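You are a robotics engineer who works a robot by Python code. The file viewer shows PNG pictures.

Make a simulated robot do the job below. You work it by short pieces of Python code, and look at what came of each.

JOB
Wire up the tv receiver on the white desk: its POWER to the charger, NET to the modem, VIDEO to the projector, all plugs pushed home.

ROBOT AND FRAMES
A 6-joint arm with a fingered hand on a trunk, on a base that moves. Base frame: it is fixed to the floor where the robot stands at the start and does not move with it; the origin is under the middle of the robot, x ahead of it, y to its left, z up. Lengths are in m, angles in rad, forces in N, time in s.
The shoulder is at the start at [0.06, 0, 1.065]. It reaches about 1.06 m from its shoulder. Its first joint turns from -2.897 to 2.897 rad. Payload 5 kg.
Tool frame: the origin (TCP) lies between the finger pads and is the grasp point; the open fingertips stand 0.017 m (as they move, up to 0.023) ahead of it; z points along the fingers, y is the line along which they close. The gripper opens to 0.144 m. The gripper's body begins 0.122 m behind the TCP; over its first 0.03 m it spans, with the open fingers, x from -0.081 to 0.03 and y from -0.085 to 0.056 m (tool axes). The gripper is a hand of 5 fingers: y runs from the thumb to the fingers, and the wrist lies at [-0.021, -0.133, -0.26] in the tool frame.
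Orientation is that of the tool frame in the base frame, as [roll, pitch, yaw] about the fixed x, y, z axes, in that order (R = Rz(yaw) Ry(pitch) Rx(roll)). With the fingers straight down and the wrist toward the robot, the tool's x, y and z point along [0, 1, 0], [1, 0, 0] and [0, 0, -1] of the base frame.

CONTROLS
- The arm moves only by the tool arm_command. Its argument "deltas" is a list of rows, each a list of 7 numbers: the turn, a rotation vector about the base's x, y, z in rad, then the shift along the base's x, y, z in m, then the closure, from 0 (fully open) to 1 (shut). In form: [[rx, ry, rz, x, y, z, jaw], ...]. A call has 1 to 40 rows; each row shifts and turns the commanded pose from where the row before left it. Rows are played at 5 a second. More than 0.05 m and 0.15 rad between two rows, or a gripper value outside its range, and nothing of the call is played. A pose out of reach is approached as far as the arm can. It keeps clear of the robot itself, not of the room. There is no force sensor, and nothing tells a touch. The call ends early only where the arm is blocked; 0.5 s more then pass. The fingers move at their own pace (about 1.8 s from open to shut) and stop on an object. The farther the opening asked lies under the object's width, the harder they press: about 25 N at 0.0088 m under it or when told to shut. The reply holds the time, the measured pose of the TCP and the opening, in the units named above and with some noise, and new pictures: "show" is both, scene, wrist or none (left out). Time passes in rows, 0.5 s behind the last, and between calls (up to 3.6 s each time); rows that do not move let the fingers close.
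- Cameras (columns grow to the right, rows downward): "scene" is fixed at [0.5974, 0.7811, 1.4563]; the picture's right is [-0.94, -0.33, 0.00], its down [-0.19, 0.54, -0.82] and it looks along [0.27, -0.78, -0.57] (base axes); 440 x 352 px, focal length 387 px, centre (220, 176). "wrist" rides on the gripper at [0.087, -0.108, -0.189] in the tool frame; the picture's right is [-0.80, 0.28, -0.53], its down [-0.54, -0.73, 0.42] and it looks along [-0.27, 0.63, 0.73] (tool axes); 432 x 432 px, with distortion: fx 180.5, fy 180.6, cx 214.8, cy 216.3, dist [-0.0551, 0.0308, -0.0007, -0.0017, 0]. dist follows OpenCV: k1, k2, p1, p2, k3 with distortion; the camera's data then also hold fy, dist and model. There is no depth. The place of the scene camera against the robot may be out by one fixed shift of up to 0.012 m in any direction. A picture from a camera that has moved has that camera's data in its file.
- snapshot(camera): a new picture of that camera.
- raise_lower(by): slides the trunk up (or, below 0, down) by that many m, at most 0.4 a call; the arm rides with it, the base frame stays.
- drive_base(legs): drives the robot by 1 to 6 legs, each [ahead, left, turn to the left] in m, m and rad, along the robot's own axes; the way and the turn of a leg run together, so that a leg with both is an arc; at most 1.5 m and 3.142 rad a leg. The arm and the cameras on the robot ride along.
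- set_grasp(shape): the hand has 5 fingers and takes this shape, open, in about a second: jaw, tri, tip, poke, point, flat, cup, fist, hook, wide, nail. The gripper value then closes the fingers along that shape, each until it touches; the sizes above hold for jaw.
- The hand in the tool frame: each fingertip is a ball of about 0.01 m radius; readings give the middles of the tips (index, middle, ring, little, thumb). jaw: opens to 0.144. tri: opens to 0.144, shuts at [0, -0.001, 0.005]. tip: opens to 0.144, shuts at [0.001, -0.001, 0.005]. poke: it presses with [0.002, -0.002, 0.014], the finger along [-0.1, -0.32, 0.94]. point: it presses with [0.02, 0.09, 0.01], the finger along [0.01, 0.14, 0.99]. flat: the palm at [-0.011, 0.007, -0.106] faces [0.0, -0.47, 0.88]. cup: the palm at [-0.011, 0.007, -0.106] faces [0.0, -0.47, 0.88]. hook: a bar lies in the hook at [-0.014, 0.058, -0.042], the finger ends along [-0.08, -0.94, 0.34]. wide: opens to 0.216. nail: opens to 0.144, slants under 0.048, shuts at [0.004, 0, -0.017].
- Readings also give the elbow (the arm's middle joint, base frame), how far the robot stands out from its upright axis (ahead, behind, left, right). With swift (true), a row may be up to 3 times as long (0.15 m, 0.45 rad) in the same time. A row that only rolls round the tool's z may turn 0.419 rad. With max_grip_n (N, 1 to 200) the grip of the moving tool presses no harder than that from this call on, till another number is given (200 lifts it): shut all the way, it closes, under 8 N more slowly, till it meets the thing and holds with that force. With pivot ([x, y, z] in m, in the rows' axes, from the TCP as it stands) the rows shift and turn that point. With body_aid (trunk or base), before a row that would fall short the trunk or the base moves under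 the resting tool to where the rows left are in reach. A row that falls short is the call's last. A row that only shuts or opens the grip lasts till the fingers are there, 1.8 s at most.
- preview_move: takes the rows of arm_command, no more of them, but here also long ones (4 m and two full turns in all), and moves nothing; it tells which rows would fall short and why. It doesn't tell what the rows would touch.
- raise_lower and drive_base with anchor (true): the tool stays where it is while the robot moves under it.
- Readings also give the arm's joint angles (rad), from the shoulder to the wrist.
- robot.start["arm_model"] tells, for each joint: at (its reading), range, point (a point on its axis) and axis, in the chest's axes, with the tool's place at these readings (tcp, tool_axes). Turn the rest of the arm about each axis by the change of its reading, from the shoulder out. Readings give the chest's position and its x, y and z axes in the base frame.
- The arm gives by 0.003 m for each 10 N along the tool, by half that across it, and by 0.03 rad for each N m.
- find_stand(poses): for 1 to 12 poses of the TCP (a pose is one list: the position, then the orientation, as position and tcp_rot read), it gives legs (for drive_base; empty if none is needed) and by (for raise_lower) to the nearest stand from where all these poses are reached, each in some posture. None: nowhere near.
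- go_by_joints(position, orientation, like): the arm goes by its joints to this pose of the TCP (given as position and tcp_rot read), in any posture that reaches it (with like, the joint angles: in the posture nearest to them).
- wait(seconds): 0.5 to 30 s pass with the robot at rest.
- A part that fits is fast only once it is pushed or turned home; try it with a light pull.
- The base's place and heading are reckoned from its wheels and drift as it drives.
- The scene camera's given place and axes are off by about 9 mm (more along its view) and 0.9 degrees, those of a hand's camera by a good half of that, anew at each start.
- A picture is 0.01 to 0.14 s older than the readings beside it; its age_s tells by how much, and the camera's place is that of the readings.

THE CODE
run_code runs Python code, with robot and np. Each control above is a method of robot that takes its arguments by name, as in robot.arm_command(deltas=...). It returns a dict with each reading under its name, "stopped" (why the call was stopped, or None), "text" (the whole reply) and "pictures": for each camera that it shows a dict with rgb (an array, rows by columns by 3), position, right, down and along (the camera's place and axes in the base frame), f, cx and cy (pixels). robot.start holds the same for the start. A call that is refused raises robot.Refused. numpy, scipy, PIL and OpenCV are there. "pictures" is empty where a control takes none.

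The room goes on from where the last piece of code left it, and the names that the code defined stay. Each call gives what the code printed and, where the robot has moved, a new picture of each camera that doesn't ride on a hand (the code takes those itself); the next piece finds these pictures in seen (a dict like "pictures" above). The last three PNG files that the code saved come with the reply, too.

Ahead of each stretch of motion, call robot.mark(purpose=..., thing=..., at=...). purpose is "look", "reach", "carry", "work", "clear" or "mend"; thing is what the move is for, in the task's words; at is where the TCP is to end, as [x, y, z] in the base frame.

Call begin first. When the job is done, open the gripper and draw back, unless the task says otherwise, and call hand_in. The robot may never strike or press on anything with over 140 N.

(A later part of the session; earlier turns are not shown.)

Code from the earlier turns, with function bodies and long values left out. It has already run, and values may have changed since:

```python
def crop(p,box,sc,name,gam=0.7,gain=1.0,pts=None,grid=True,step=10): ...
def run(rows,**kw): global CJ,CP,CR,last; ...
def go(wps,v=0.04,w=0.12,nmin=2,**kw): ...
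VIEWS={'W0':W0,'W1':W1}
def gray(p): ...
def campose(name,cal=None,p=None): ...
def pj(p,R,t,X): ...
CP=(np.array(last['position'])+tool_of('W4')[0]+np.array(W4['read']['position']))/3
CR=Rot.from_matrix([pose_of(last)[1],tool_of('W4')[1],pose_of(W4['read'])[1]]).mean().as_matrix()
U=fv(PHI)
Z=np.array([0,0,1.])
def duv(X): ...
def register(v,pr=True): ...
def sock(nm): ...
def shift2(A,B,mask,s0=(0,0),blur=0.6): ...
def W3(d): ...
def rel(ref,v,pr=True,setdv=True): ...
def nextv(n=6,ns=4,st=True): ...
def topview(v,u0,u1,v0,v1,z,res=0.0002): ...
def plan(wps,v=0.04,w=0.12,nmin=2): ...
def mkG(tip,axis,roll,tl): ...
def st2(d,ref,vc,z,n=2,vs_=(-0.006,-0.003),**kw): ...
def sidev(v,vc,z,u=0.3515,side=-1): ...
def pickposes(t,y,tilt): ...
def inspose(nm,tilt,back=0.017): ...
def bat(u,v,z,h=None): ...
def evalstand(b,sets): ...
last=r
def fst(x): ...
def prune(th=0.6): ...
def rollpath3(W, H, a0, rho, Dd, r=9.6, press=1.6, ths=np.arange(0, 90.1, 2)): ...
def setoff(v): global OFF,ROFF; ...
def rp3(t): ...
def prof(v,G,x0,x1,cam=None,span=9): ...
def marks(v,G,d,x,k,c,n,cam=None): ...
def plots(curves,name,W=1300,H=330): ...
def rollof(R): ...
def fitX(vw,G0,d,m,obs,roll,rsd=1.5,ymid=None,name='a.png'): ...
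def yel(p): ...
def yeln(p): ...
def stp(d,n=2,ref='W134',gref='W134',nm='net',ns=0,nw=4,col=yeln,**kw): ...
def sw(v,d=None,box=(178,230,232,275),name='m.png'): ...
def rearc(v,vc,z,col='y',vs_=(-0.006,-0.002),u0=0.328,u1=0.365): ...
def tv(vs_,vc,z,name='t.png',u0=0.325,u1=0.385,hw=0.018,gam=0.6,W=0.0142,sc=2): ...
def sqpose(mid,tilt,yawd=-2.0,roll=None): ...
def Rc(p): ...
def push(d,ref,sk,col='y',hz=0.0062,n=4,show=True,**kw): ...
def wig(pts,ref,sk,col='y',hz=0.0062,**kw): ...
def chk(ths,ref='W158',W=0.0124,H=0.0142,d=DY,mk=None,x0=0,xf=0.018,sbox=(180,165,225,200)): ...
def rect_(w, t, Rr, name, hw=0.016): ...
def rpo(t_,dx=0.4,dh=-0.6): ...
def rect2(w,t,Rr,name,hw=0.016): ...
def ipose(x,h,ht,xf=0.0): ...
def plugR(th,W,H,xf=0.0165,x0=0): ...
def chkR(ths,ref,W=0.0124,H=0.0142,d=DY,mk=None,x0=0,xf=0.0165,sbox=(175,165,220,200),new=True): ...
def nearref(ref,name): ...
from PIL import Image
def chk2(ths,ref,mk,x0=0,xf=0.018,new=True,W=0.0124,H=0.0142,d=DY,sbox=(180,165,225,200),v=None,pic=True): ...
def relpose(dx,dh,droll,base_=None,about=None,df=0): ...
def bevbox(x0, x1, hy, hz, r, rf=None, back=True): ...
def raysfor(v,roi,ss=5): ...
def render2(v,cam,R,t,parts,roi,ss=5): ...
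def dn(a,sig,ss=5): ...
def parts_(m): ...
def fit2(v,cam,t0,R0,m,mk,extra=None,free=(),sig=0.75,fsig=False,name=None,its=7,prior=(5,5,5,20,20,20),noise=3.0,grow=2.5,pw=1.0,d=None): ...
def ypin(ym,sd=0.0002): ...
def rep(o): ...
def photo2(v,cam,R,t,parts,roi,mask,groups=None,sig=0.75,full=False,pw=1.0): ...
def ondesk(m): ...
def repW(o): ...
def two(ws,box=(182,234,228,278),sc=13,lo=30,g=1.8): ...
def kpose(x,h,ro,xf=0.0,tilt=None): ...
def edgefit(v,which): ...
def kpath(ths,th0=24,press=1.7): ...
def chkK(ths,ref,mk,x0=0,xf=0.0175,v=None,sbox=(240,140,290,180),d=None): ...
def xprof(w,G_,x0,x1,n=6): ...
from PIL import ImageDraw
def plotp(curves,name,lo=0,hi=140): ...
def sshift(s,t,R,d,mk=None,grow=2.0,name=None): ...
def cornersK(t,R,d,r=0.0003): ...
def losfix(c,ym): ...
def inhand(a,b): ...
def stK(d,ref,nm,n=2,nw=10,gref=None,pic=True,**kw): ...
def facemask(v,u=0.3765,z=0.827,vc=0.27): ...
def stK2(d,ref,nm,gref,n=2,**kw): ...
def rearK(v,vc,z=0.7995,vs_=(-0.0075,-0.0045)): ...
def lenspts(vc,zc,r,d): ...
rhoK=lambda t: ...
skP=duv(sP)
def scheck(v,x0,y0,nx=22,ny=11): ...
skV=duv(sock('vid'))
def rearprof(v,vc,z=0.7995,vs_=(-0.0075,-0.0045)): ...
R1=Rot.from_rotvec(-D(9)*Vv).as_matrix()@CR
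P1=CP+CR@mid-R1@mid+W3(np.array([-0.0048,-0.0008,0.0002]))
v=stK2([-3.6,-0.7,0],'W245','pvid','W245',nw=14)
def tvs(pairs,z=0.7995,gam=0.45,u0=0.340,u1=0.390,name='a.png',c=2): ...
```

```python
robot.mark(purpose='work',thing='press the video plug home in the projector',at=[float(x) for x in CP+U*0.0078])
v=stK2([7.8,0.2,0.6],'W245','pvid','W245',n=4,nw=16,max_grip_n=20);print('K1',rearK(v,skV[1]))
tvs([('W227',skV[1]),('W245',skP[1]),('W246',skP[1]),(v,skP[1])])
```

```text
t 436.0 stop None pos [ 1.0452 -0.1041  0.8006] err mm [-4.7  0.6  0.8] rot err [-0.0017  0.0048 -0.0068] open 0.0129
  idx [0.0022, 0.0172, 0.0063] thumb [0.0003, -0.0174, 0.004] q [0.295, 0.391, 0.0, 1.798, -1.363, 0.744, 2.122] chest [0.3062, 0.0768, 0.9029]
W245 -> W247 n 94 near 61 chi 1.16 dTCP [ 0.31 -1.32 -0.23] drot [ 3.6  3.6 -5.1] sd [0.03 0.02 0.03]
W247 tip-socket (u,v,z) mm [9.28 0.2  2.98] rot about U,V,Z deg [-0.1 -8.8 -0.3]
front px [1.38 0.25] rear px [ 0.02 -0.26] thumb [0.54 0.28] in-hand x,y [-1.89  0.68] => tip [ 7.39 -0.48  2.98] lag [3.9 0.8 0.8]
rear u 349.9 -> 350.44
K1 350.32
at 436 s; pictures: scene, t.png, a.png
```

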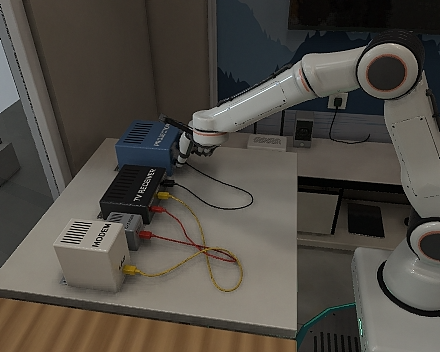

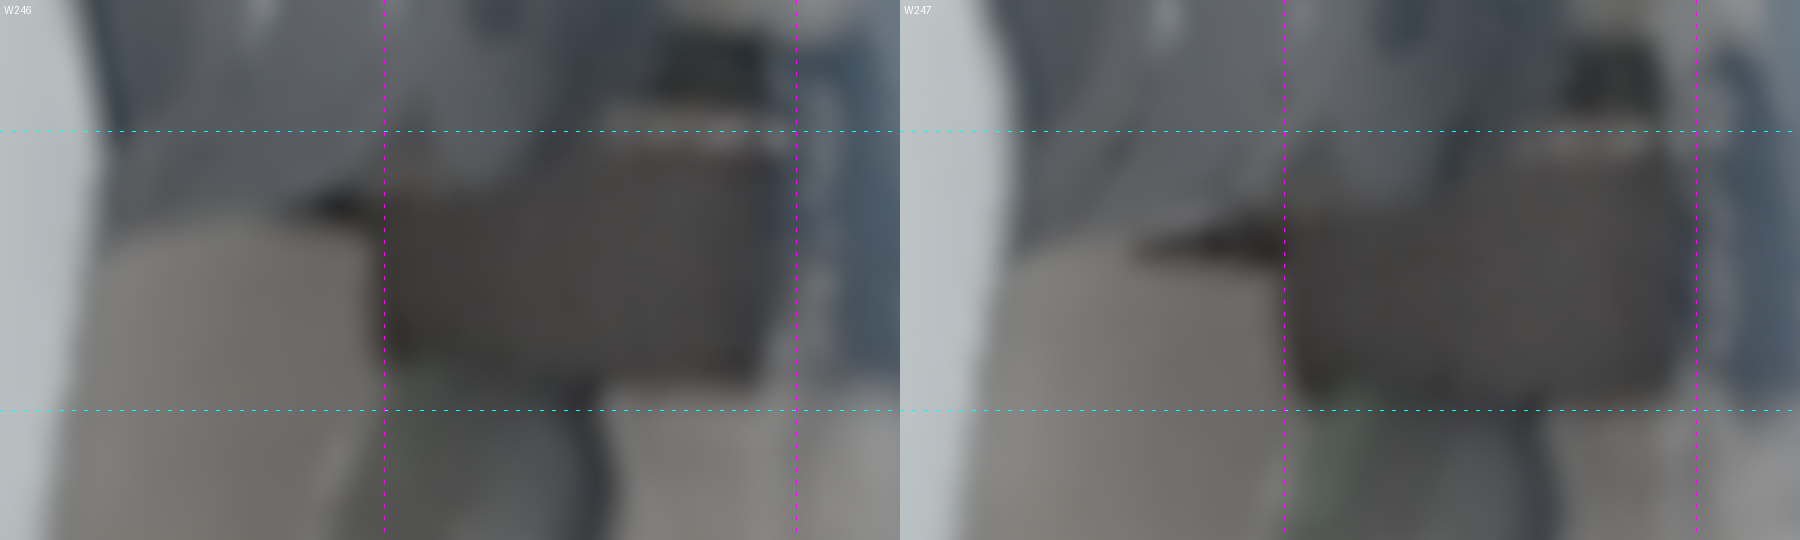

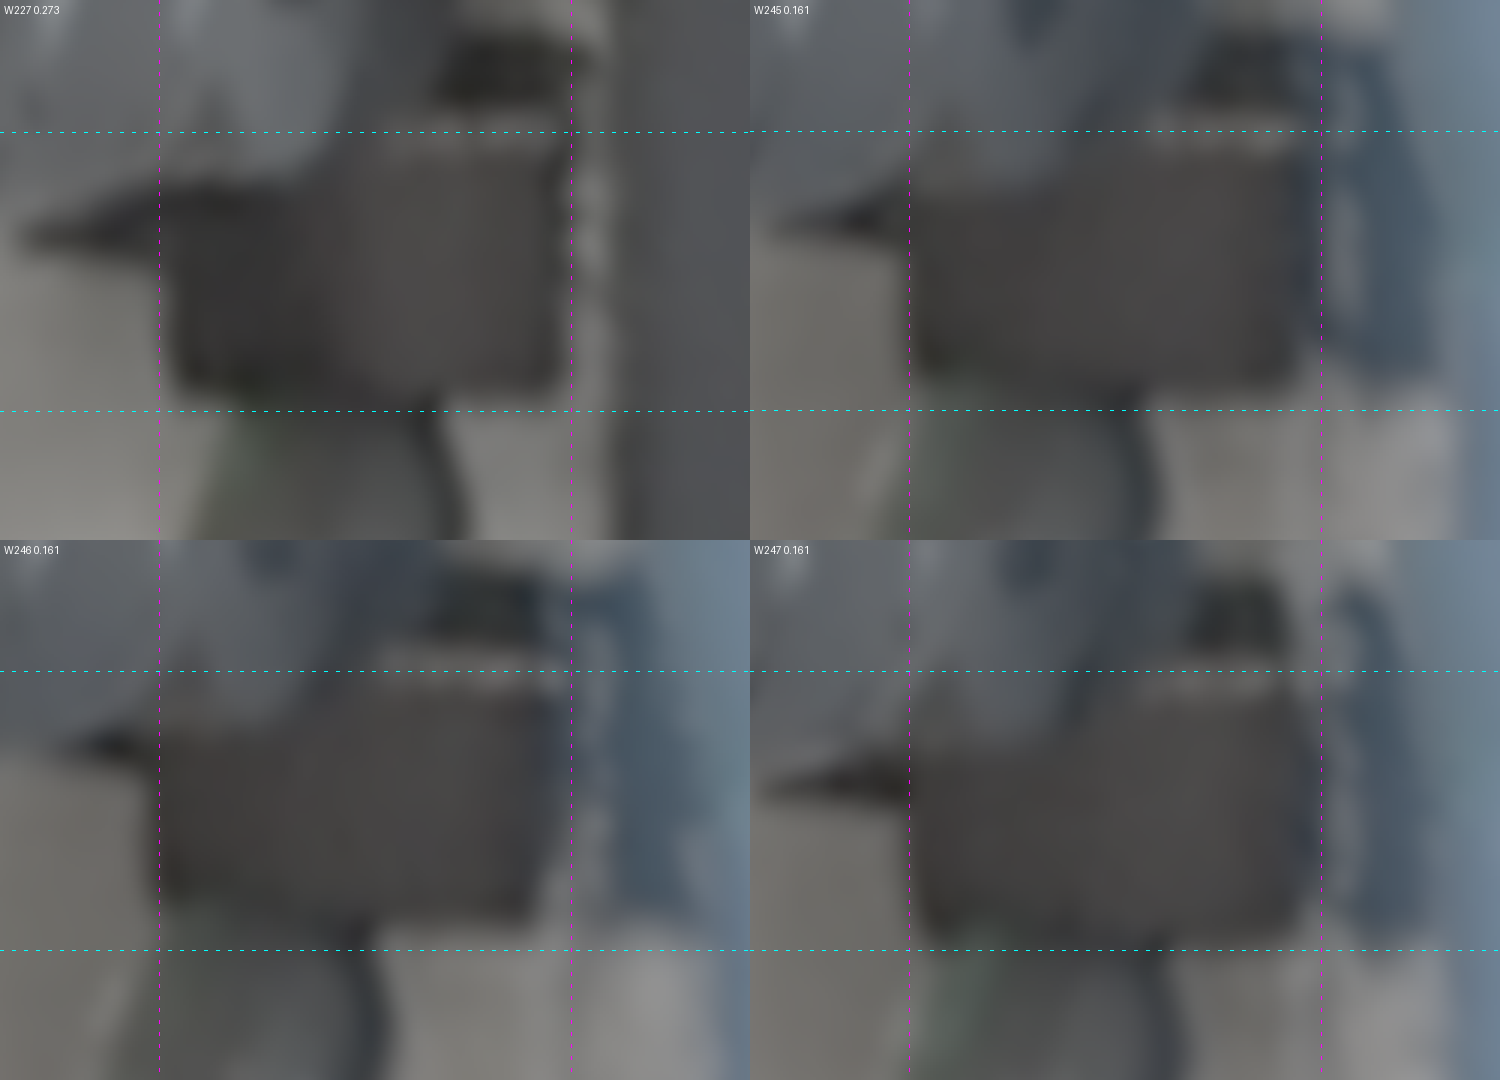

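```python
Pa=CP+W3(np.array([-0.0042,-0.0004,-0.0002]));Pb=Pa+Z*0.020-U*0.002;Pc_=Pb+Z*0.012-U*0.022
robot.mark(purpose='clear',thing='let go of the video plug in the projector',at=[float(x) for x in Pc_])
d=Pa-CP
rows=[[0,0,0,*(d/2),1.0]]*2+[[0,0,0,0,0,0,0.875]]
r=run(rows)
print(r['opening'] if 'opening' in r else None)
v=nextv(6,0);rel('W245',v);print(rearK(v,skP[1]));two(['W247',v],lo=10,g=2.6)
```

```text
t 437.0 stop None pos [ 1.046  -0.1037  0.8001] err mm [0.2 2.2 0.5] rot err [-0.0017  0.0007 -0.0023] open 0.0161
  idx [0.0012, 0.019, 0.0058] thumb [-0.0001, -0.0201, 0.0045] q [0.297, 0.386, 0.0, 1.805, -1.372, 0.737, 2.133] chest [0.3076, 0.0775, 0.9034]
0.0161
W245 -> W248 n 109 near 72 chi 1.06 dTCP [ 1.5  -0.86 -0.36] drot [ 2.2  0.3 -0.2] sd [0.02 0.01 0.03]
350.23
at 437 s; pictures: scene, m.png
```

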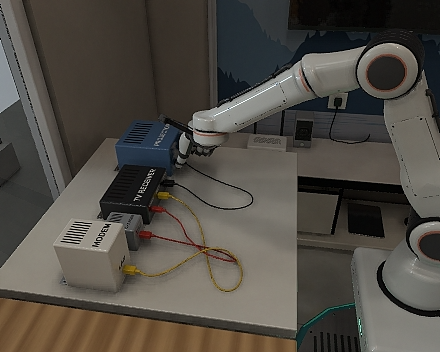

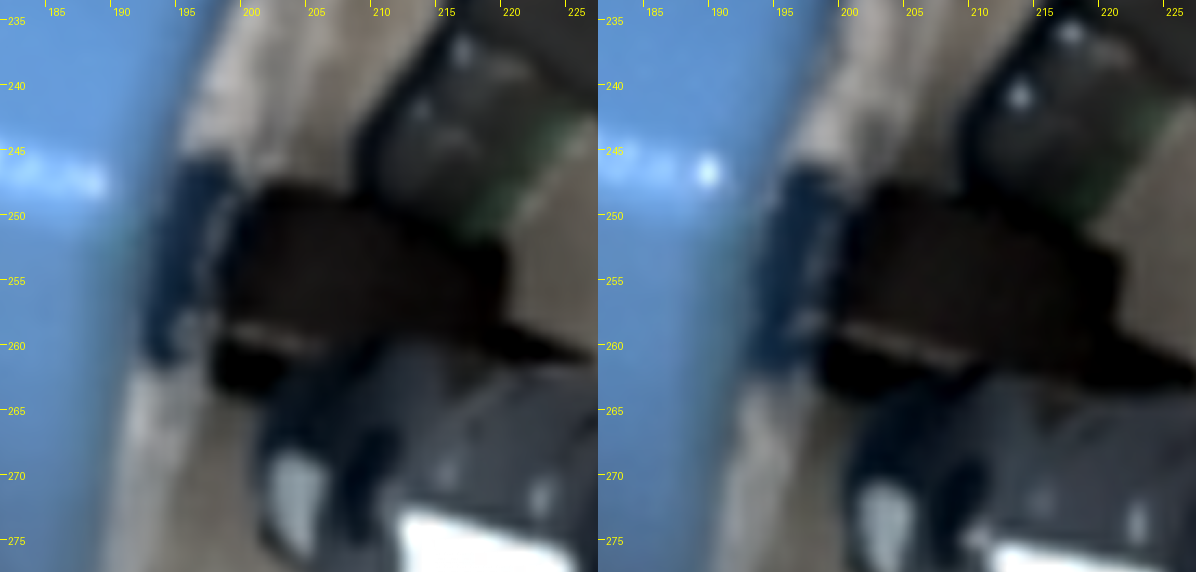

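```python
r=run([[0,0,0,0,0,0,0.82]]+[list(x) for x in plan([(CP+Z*0.018-U*0.003,CR,0.80),(CP+Z*0.030-U*0.028,CR,0.75)],0.05,0.12,2)])
v=nextv(24,16);register(v);print('K2',rearK(v,skP[1]),'K1',rearK(v,skV[1]),duv(campose(v)[1]).round(3))
tvs([(v,skP[1]),(v,skV[1])])
Image.fromarray(np.clip(255*(VIEWS[v]['rgb']/255)**0.7,0,255).astype(np.uint8)).resize((1080,1080),Image.BICUBIC).save('b.png')
```

```text
t 438.5 stop None pos [ 1.0181 -0.1083  0.8276] err mm [-0.2  2.7 -2. ] rot err [-0.0033 -0.0006 -0.0022] open 0.0374
  idx [0.0005, 0.0277, 0.0067] thumb [-0.0001, -0.0285, 0.0046] q [0.312, 0.281, 0.0, 1.878, -1.335, 0.737, 2.077] chest [0.3073, 0.0775, 0.9034]
W249 n 13 rms 0.016 dv [ 0.3  1.2 -0.6 -0.6  0.1 -0. ] TCP [ 1.0195 -0.1173  0.8288] vs cmd [ 1.2 -6.3 -0.8] [-0.0012  0.0008 -0.0114]
K2 349.58 K1 349.61 [0.33  0.289 1.025]
at 438 s; pictures: scene, a.png, b.png
```

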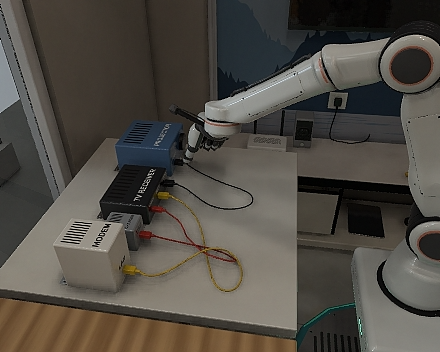

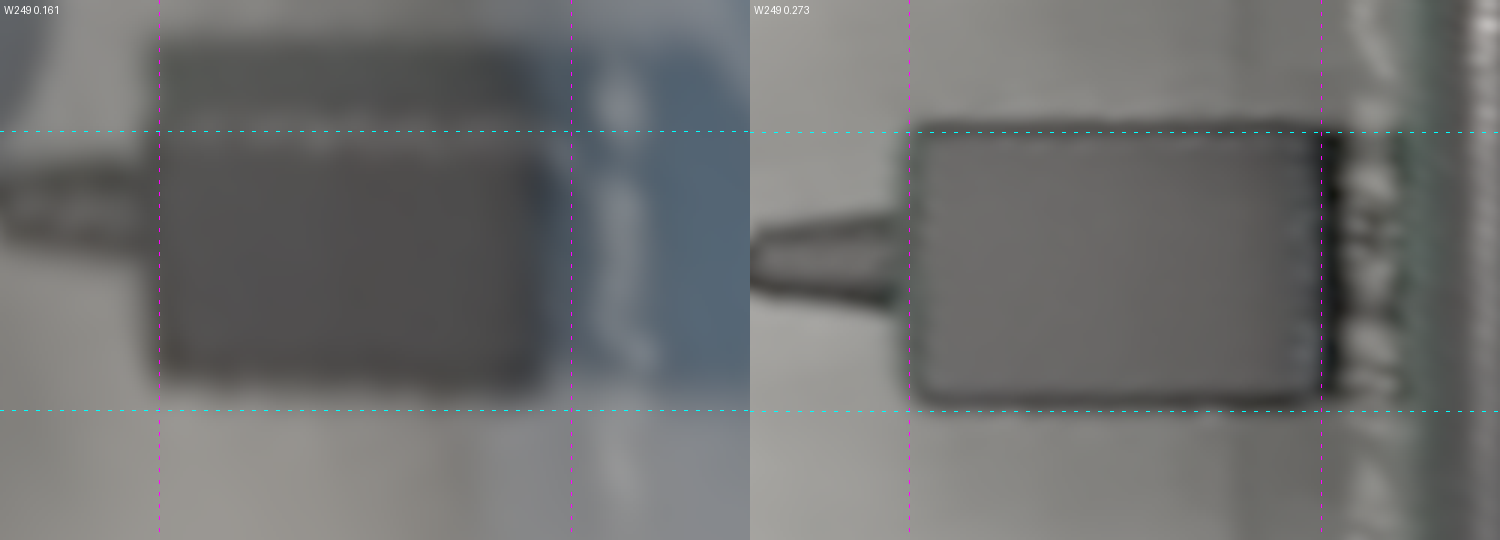

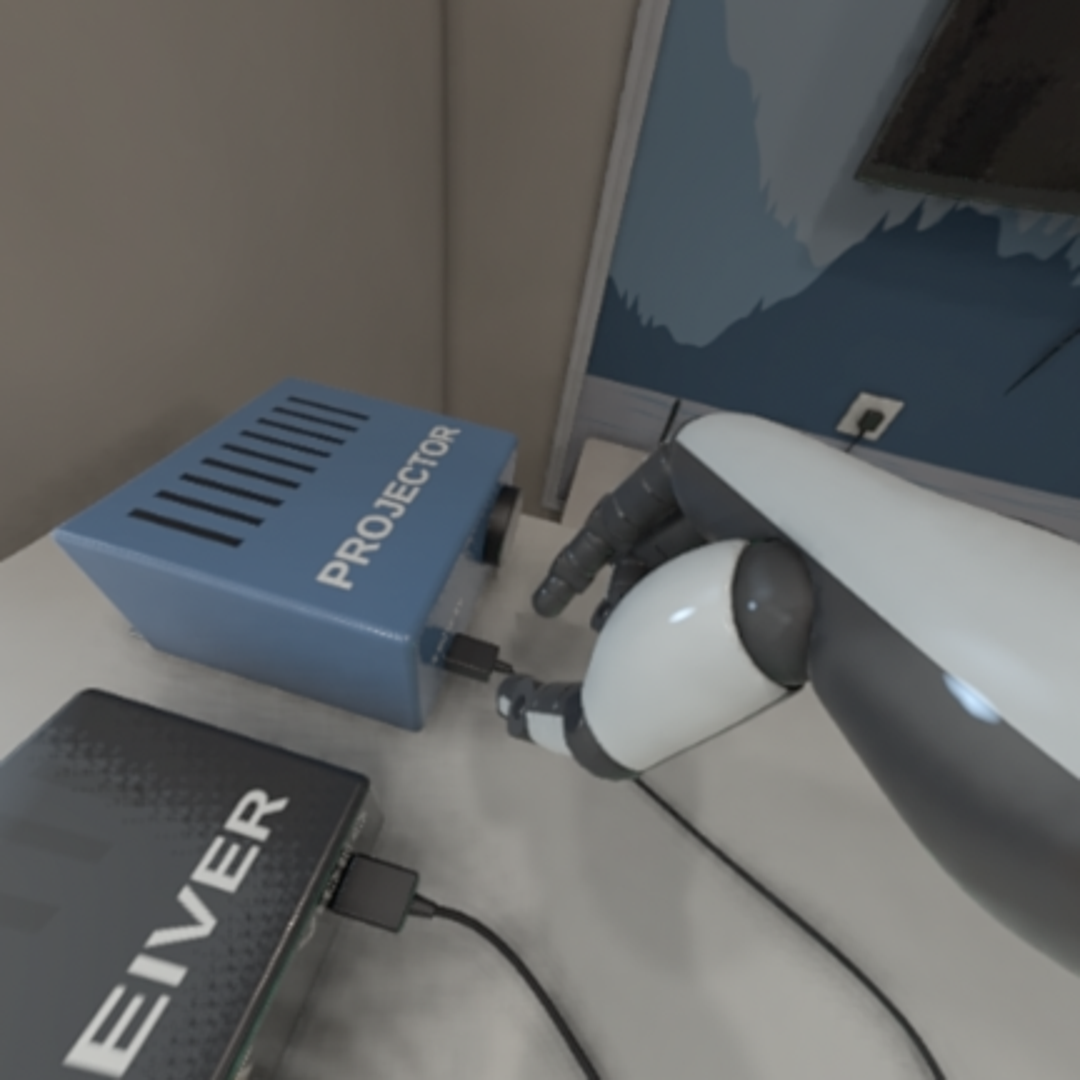

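```python
Ss=sorted([k for k in VIEWS if k.startswith('S') and k[1:].isdigit()],key=lambda k:int(k[1:]))
print(len(Ss),Ss[:5],Ss[-5:])
now=VIEWS['S249'];cp=campose('S249')
for nm in ('lan','usb','pow','net','vid','pvid'):
    c=pj(now,*cp,np.array([sock(nm)-U*0.012]))[0];x,y=np.round(c).astype(int)
    box=(slice(y-6,y+7),slice(x-9,x+10));B=now['rgb'][box].astype(float);out=[]
    for k in Ss:
        A=VIEWS[k]['rgb'][box].astype(float);a=A-A.mean((0,1));b=B-B.mean((0,1));cc=(a*b).sum()/np.sqrt((a*a).sum()*(b*b).sum())
        if cc>0.975:
            m=np.zeros(now['rgb'].shape[:2],bool);m[y-4:y+5,x-5:x+9]=True
            s=shift2(gray(VIEWS[k]),gray(now),m)[0];out.append((k,round(cc,3),s.tolist()))
    print(nm,(x,y),len(out),out[:4],out[len(out)//2])
crop(now,(105,140,275,300),7,'a.png',gam=0.8,step=20)
```

```text
195 ['S0', 'S5', 'S6', 'S7', 'S8'] ['S244', 'S245', 'S246', 'S247', 'S249']
lan (np.int64(128), np.int64(269)) 42 [('S207', np.float64(0.997), [0.06, -0.02]), ('S208', np.float64(0.995), [-0.03, 0.06]), ('S209', np.float64(0.999), [0.01, -0.01]), ('S210', np.float64(0.995), [-0.01, 0.06])] ('S228', np.float64(0.999), [0.01, -0.01])
usb (np.int64(144), np.int64(234)) 68 [('S129', np.float64(0.98), [0.09, 0.09]), ('S130', np.float64(0.977), [0.11, 0.07]), ('S133', np.float64(0.977), [0.06, 0.08]), ('S153', np.float64(0.979), [-0.07, -0.11])] ('S210', np.float64(0.996), [-0.03, 0.01])
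pow (np.int64(156), np.int64(209)) 32 [('S206', np.float64(0.993), [0.0, -0.03]), ('S207', np.float64(0.984), [0.02, 0.02]), ('S208', np.float64(0.996), [-0.0, -0.01]), ('S209', np.float64(0.996), [0.01, -0.03])] ('S233', np.float64(0.997), [0.01, -0.02])
net (np.int64(162), np.int64(195)) 20 [('S229', np.float64(0.997), [-0.03, 0.0]), ('S230', np.float64(0.997), [-0.02, -0.0]), ('S231', np.float64(0.995), [-0.01, -0.02]), ('S232', np.float64(0.996), [-0.03, 0.0])] ('S239', np.float64(0.997), [-0.0, -0.01])
vid (np.int64(168), np.int64(183)) 20 [('S229', np.float64(0.997), [-0.01, 0.01]), ('S230', np.float64(0.998), [-0.0, 0.0]), ('S231', np.float64(0.996), [-0.03, -0.02]), ('S232', np.float64(0.997), [-0.01, 0.01])] ('S239', np.float64(0.994), [0.05, 0.01])
pvid (np.int64(178), np.int64(161)) 1 [('S249', np.float64(1.0), [0.0, 0.0])] ('S249', np.float64(1.0), [0.0, 0.0])
at 438 s; pictures: a.png
```

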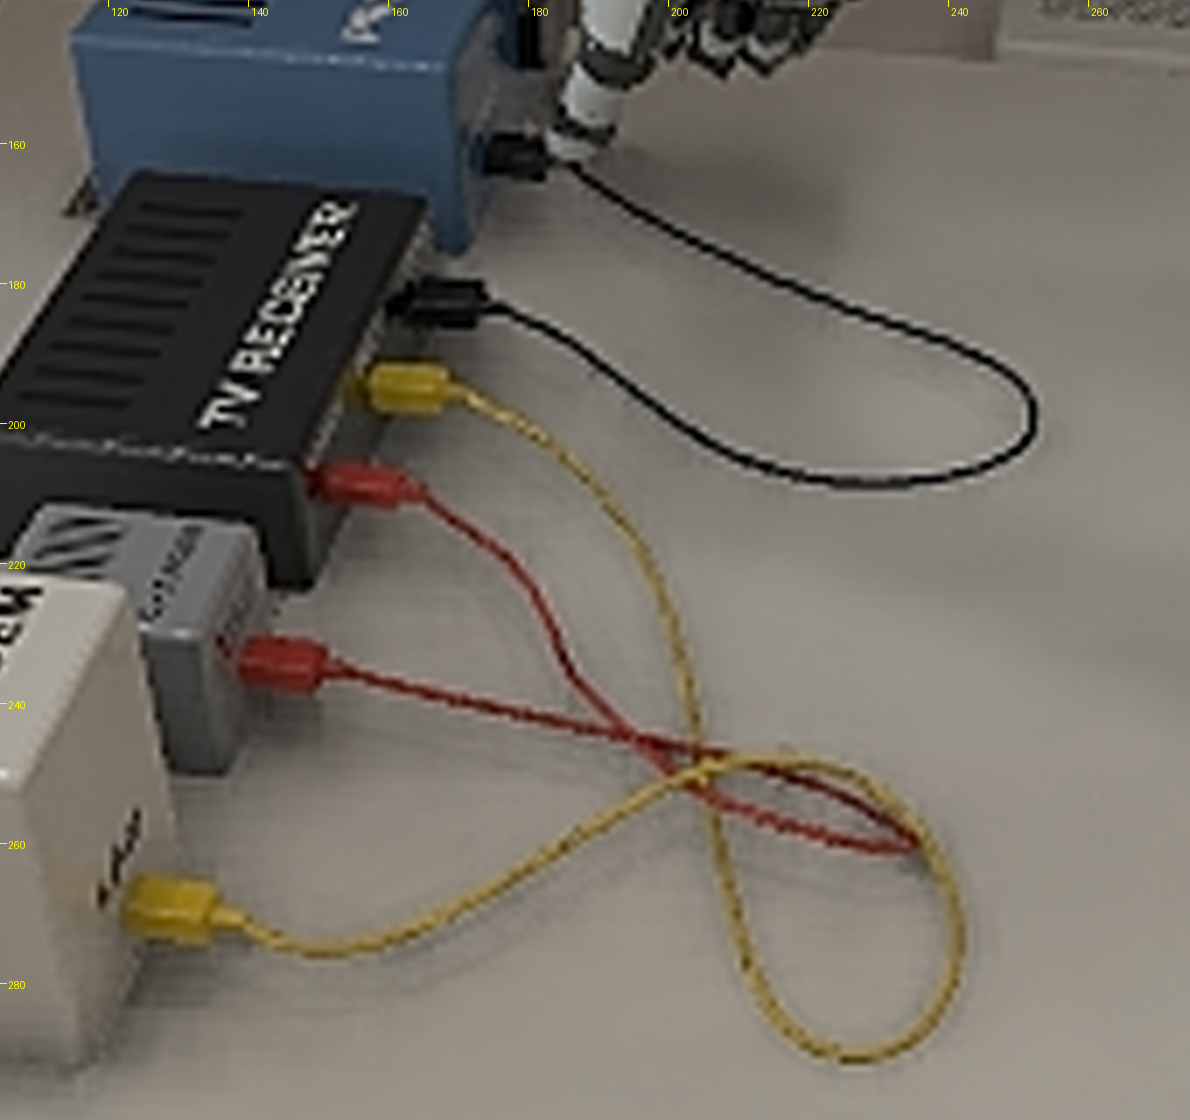

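```python
for nm in ('pow','net','usb'):
    c=pj(now,*cp,np.array([sock(nm)-U*0.012]))[0];x,y=np.round(c).astype(int)
    box=(slice(y-3,y+4),slice(x-7,x+8));B=now['rgb'][box].astype(float);out=[]
    for k in Ss:
        A=VIEWS[k]['rgb'][box].astype(float);a=A-A.mean((0,1));b=B-B.mean((0,1));cc=(a*b).sum()/np.sqrt((a*a).sum()*(b*b).sum())
        if cc>0.95:
            m=np.zeros(now['rgb'].shape[:2],bool);m[y-3:y+4,x-6:x+8]=True
            s=shift2(gray(VIEWS[k]),gray(now),m)[0];out.append((k,round(float(cc),3),s.tolist()))
    print(nm,len(out),out[:10])
Pe=CP-U*0.10+Z*0.10
print(duv(Pe),Pe)
rows=plan([(CP-U*0.02+Z*0.035,CR,0.55),(Pe,CR,0.0)],0.09,0.12,2);print(len(rows))
pv=robot.preview_move(deltas=[list(map(float,r_)) for r_ in rows]);print(pv['text'][:400])
```

```text
pow 65 [('S155', 0.965, [-0.01, -0.19]), ('S156', 0.957, [-0.01, -0.19]), ('S157', 0.963, [-0.02, -0.18]), ('S158', 0.962, [0.01, -0.19]), ('S159', 0.959, [-0.0, -0.16]), ('S160', 0.966, [-0.01, -0.17]), ('S161', 0.968, [-0.05, -0.15]), ('S162', 0.955, [-0.06, -0.16]), ('S163', 0.972, [-0.07, -0.14]), ('S167', 0.964, [-0.01, -0.18])]
net 29 [('S207', 0.953, [-0.31, 0.12]), ('S208', 0.955, [-0.3, 0.13]), ('S209', 0.955, [-0.3, 0.14]), ('S210', 0.955, [-0.29, 0.11]), ('S211', 0.953, [-0.3, 0.12]), ('S212', 0.954, [-0.29, 0.11]), ('S213', 0.953, [-0.28, 0.08]), ('S214', 0.985, [-0.1, 0.07]), ('S215', 0.952, [0.26, -0.09]), ('S229', 0.998, [-0.03, 0.01])]
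usb 80 [('S128', 0.958, [0.03, 0.06]), ('S129', 0.957, [0.08, 0.1]), ('S133', 0.969, [0.04, 0.07]), ('S153', 0.976, [-0.06, -0.08]), ('S154', 0.976, [-0.05, -0.07]), ('S155', 0.981, [0.01, 0.06]), ('S156', 0.963, [-0.05, 0.12]), ('S157', 0.967, [-0.03, 0.12]), ('S158', 0.985, [0.01, 0.0]), ('S159', 0.982, [0.04, 0.0])]
[0.22845095 0.16815152 0.92963484] [ 0.91997877 -0.12928461  0.92963484]
4
every row is in reach
fingertips at the last pose, as now bent (base frame): [[0.928, -0.155, 0.927], [0.879, -0.124, 0.983], [0.853, -0.123, 0.982], [0.834, -0.124, 0.982], [0.918, -0.099, 0.923]]
at 438 s; pictures: scene
```

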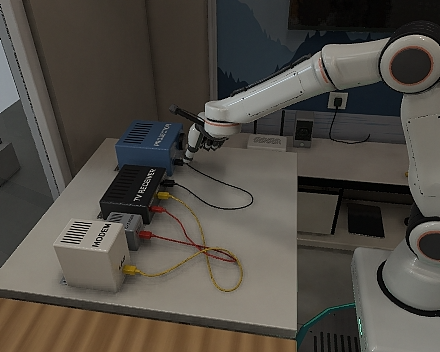

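```python
robot.mark(purpose='clear',thing='hand away from the wired tv receiver',at=[float(x) for x in Pe])
rows=plan([(CP-U*0.02+Z*0.035,CR,0.55),(Pe,CR,0.0)],0.09,0.12,3)
r=run(rows)
v=nextv(32,32);register(v);print(duv(campose(v)[1]).round(3))
Image.fromarray(np.clip(255*(VIEWS[v]['rgb']/255)**0.7,0,255).astype(np.uint8)).resize((1080,1080),Image.BICUBIC).save('b.png')
ims=[np.array(Image.fromarray(np.clip(255*(VIEWS[k]['rgb'][183:207,148:180]/255)**0.8,0,255).astype(np.uint8)).resize((640,480),Image.BICUBIC)) for k in ('S207','S213','S229','S'+v[1:])]
Image.fromarray(np.vstack([np.hstack(ims[:2]),np.hstack(ims[2:])])).save('a.png')
```

```text
t 439.8 stop None pos [ 0.9228 -0.1279  0.931 ] err mm [2.8 1.4 1.4] rot err [-0.0038 -0.0028 -0.0016] open 0.0914
  idx [0.0006, 0.0567, 0.0061] thumb [-0.0003, -0.0569, 0.0035] q [0.391, -0.075, 0.0, 2.033, -1.115, 0.785, 1.723] chest [0.3052, 0.0776, 0.9031]
W250 n 12 rms 0.022 dv [ 0.1  1.  -0.4 -0.5 -0.4  0.5] TCP [ 0.9236 -0.135   0.9321] vs cmd [ 3.7 -5.7  2.5] [-0.0017  0.0021 -0.0111]
[0.232 0.289 1.129]
at 455 s; pictures: scene, b.png, a.png
```

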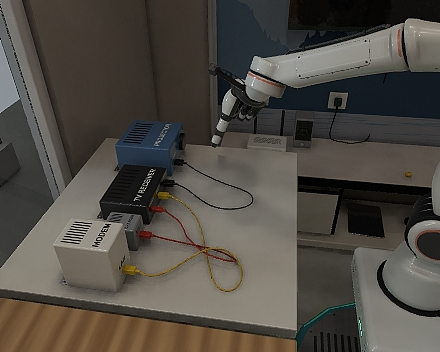

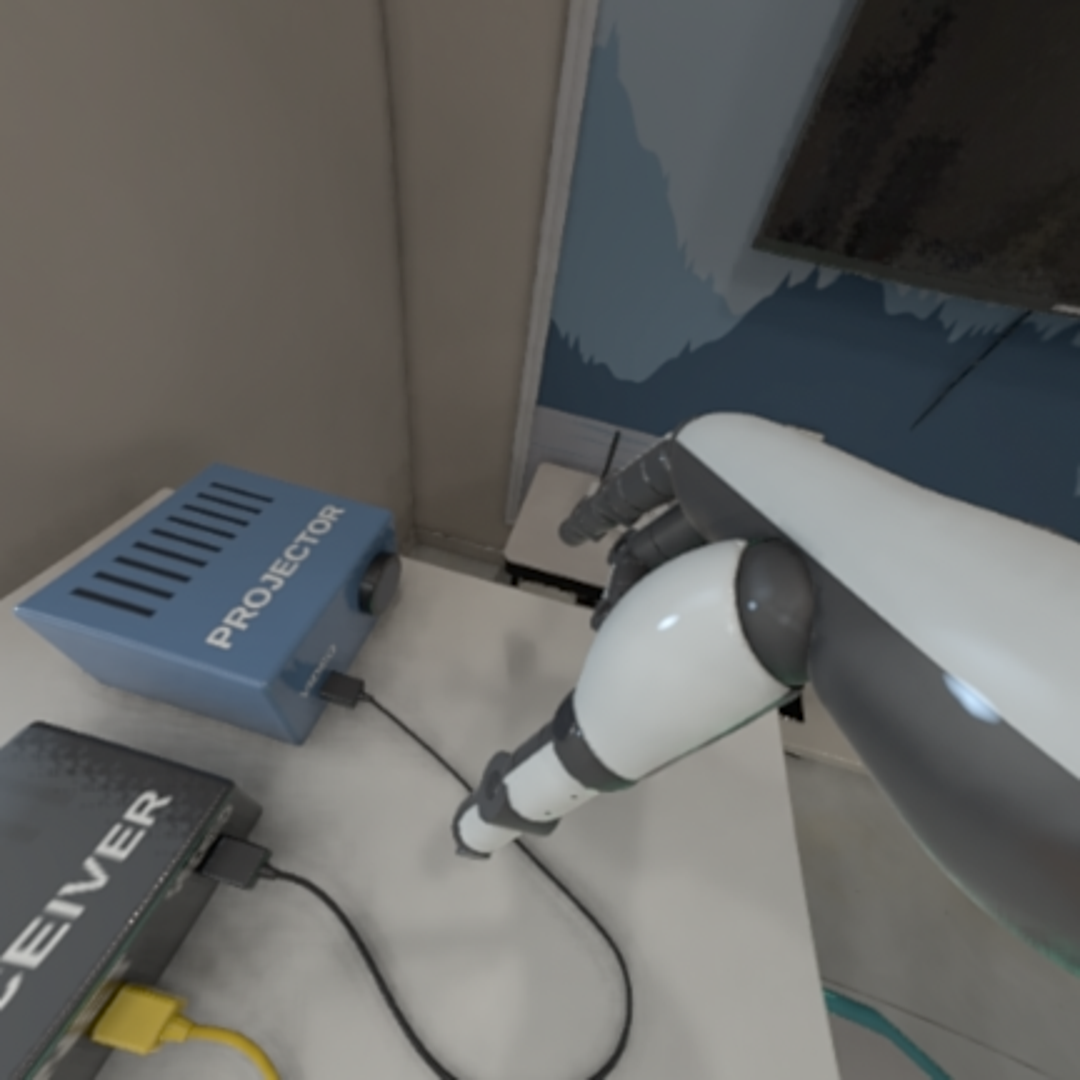

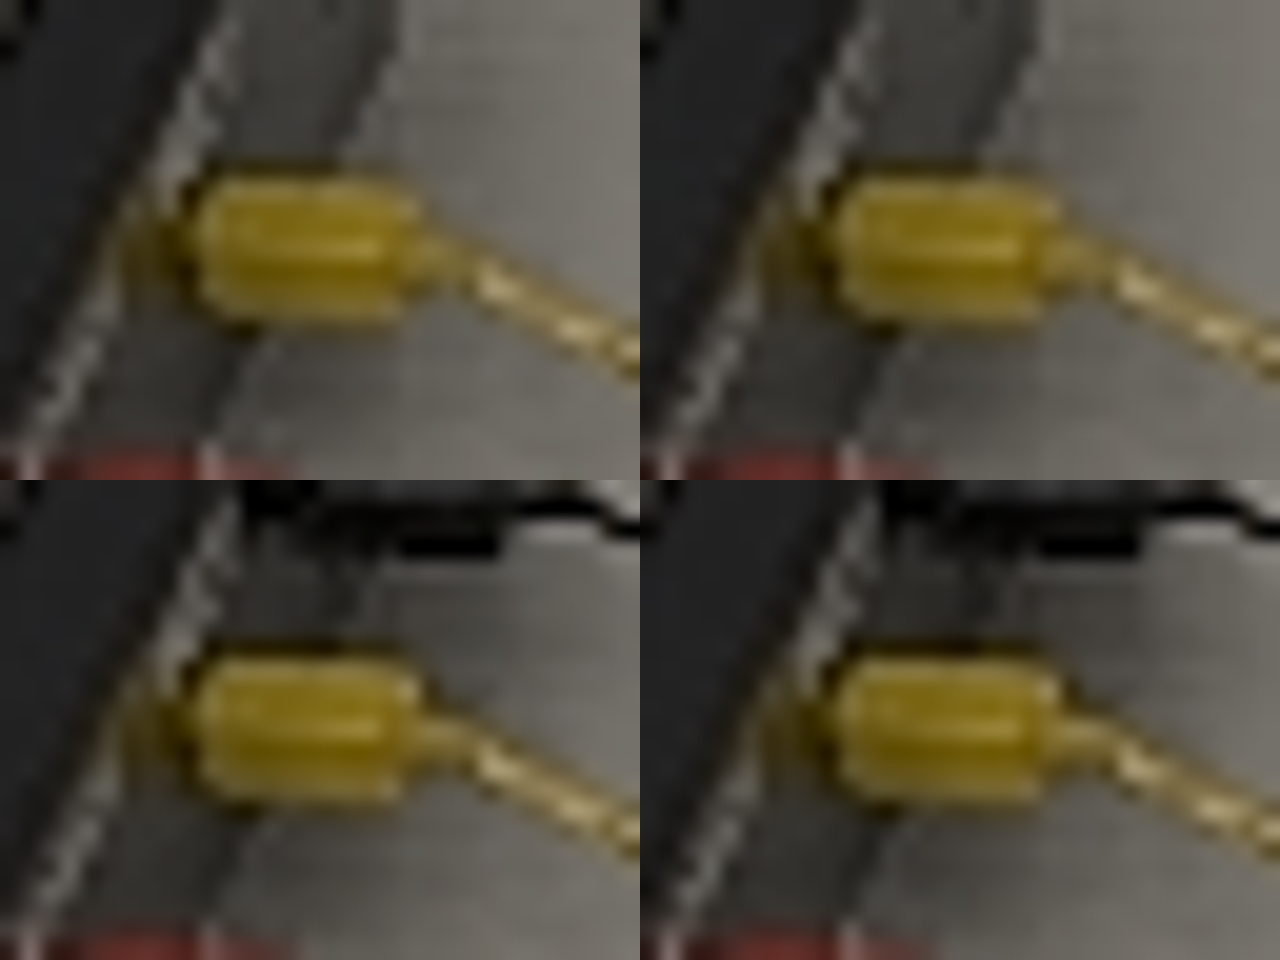

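```python
s=robot.snapshot(camera='scene');print({k:s[k] for k in s if k in('opening','position')})
A=VIEWS['S0']['rgb'];B=VIEWS['S250']['rgb']
Image.fromarray(np.clip(255*(np.hstack([A,B])/255)**0.8,0,255).astype(np.uint8)).resize((1760,704),Image.BICUBIC).save('a.png')
print('K2',rearK('W250',skP[1],z=0.7885),'K1',rearK('W250',skV[1],z=0.7885))
tvs([('W250',skP[1]),('W250',skV[1])],name='b.png')
```

```text
{}
K2 349.9 K1 350.58
at 457 s; pictures: a.png, b.png
```

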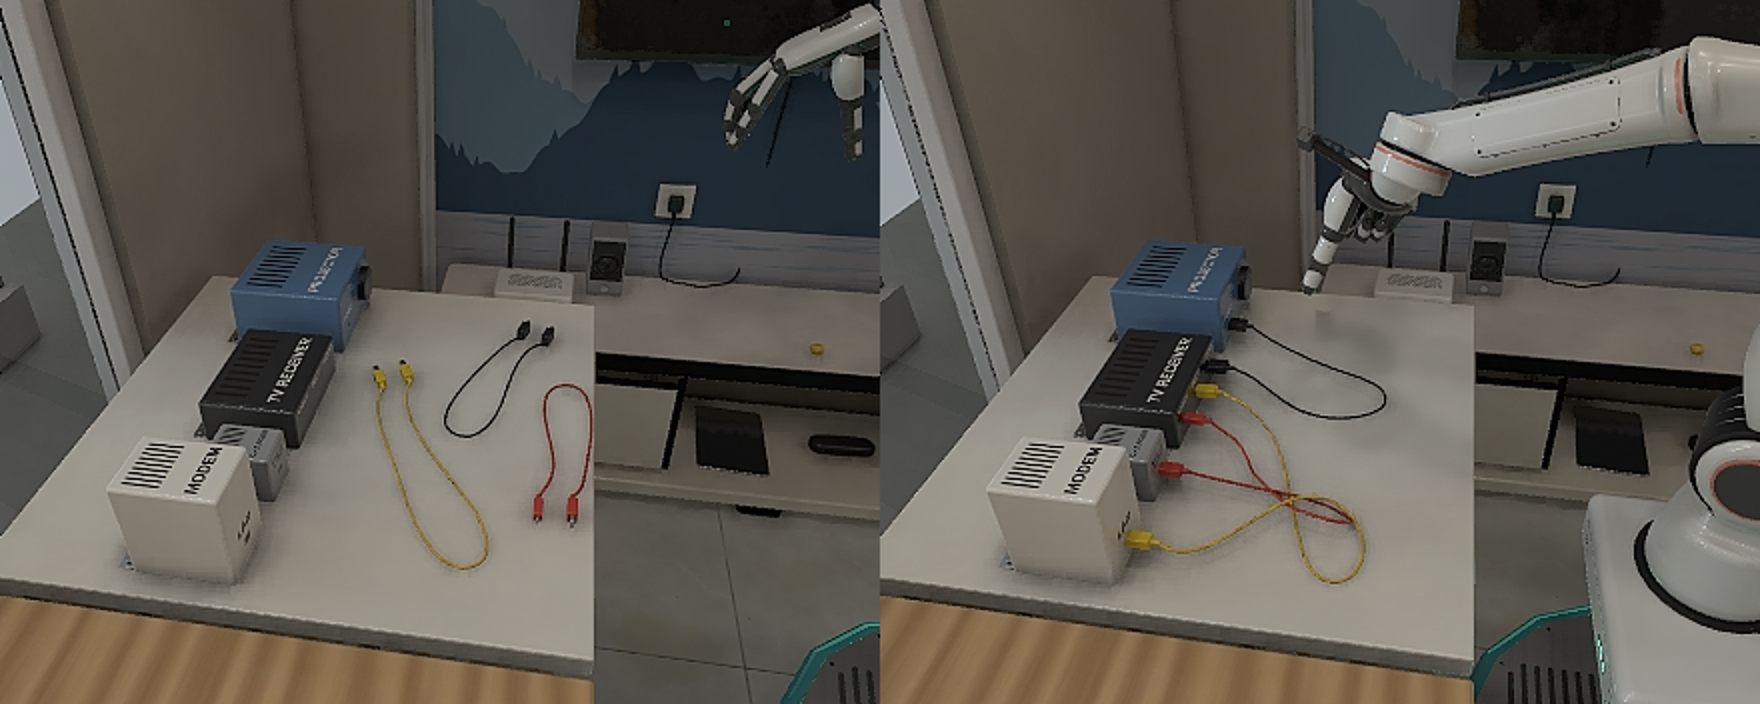

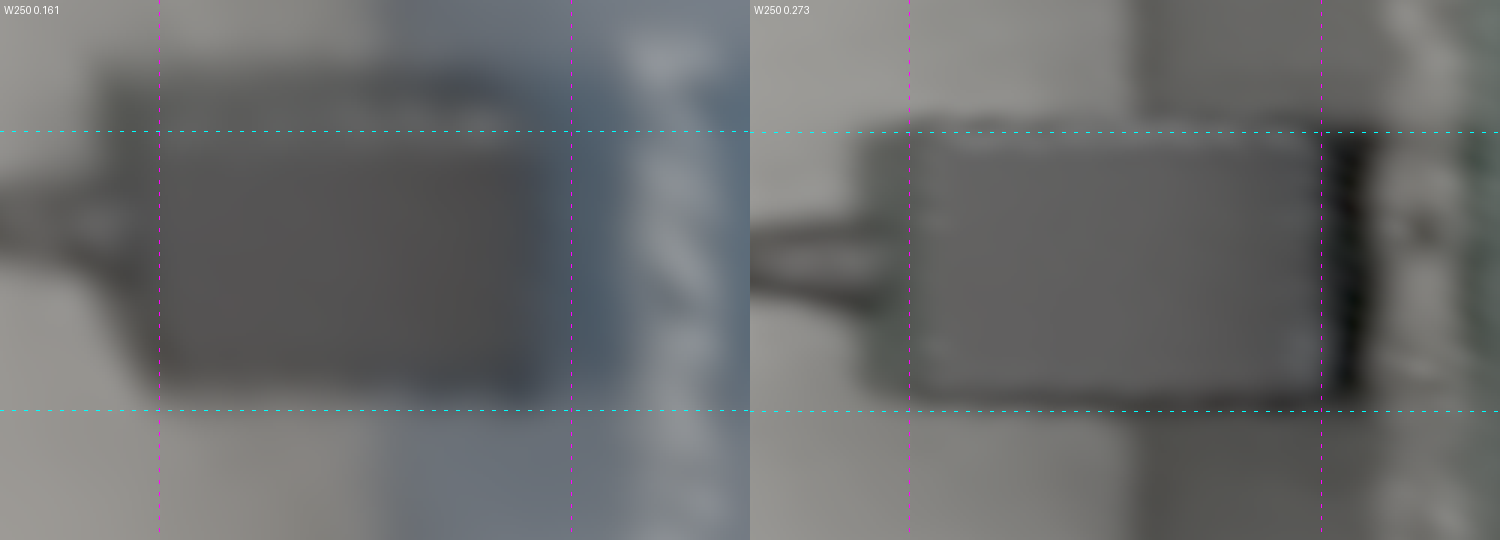

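```python
for k in Ss[:14]+Ss[14::14]+['S250']:
    I=VIEWS[k]['rgb'].astype(float)[0:32,285:440];g=I[...,1]-I[...,0];y,x=np.unravel_index(g[:28].argmax(),g[:28].shape)
    print(k,VIEWS[k].get('stand'),I[11,363-285].round(),'max green',(x+285,y),I[y,x].round())
print(last['opening'] if isinstance(last,dict) and 'opening' in last else None)
```

```text
S0 1 [14. 38. 28.] max green (np.int64(363), np.int64(11)) [14. 38. 28.]
S5 None [6. 6. 5.] max green (np.int64(285), np.int64(20)) [45. 49. 50.]
S6 None [6. 6. 5.] max green (np.int64(364), np.int64(27)) [33. 37. 34.]
S7 None [6. 5. 5.] max green (np.int64(285), np.int64(16)) [46. 50. 52.]
S8 None [6. 6. 5.] max green (np.int64(285), np.int64(10)) [46. 50. 52.]
S9 None [7. 6. 5.] max green (np.int64(285), np.int64(9)) [46. 50. 52.]
S10 None [6. 6. 5.] max green (np.int64(285), np.int64(19)) [46. 50. 52.]
S11 None [6. 6. 5.] max green (np.int64(379), np.int64(27)) [32. 36. 33.]
S12 None [6. 6. 5.] max green (np.int64(364), np.int64(27)) [33. 37. 34.]
S13 None [7. 6. 5.] max green (np.int64(285), np.int64(13)) [46. 50. 52.]
S14 None [6. 6. 5.] max green (np.int64(286), np.int64(1)) [45. 49. 51.]
S15 None [6. 5. 5.] max green (np.int64(285), np.int64(0)) [48. 52. 53.]
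S16 None [5. 5. 4.] max green (np.int64(285), np.int64(0)) [48. 53. 54.]
S17 None [5. 5. 4.] max green (np.int64(285), np.int64(17)) [46. 50. 51.]
S18 None [5. 5. 4.] max green (np.int64(364), np.int64(27)) [34. 38. 34.]
S35 None [7. 6. 5.] max green (np.int64(285), np.int64(23)) [46. 50. 52.]
S60 None [6. 6. 5.] max green (np.int64(379), np.int64(27)) [36. 40. 37.]
S74 None [7. 6. 6.] max green (np.int64(286), np.int64(10)) [45. 49. 51.]
S95 None [7. 6. 5.] max green (np.int64(285), np.int64(9)) [48. 52. 53.]
S118 None [7. 5. 5.] max green (np.int64(285), np.int64(11)) [46. 51. 52.]
S143 None [8. 7. 6.] max green (np.int64(364), np.int64(27)) [38. 42. 39.]
S157 None [8. 7. 6.] max green (np.int64(285), np.int64(26)) [45. 49. 51.]
S171 None [8. 7. 6.] max green (np.int64(287), np.int64(0)) [43. 47. 49.]
S185 None [8. 7. 6.] max green (np.int64(285), np.int64(27)) [46. 50. 52.]
S208 None [9. 7. 6.] max green (np.int64(364), np.int64(27)) [36. 40. 37.]
S222 None [8. 7. 6.] max green (np.int64(364), np.int64(27)) [40. 44. 41.]
S236 None [8. 7. 6.] max green (np.int64(364), np.int64(27)) [38. 42. 39.]
S250 None [8. 7. 6.] max green (np.int64(382), np.int64(27)) [15. 20. 18.]
0.0914
at 457 s; pictures: none, as the robot has not moved
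```

```python
r=robot.wait(seconds=0.5);print(r['opening'],r['position'],r['stopped'])
```

```text
0.135 [0.9229, -0.1279, 0.9309] None
at 460 s; pictures: scene
```

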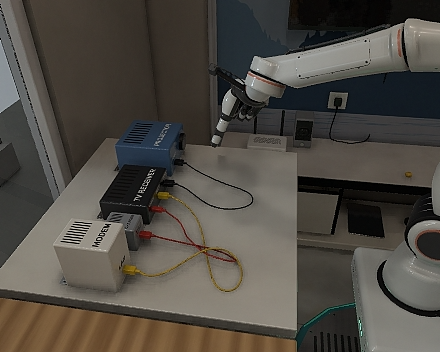

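Request:
hand_in()

```text
Handed in.
```

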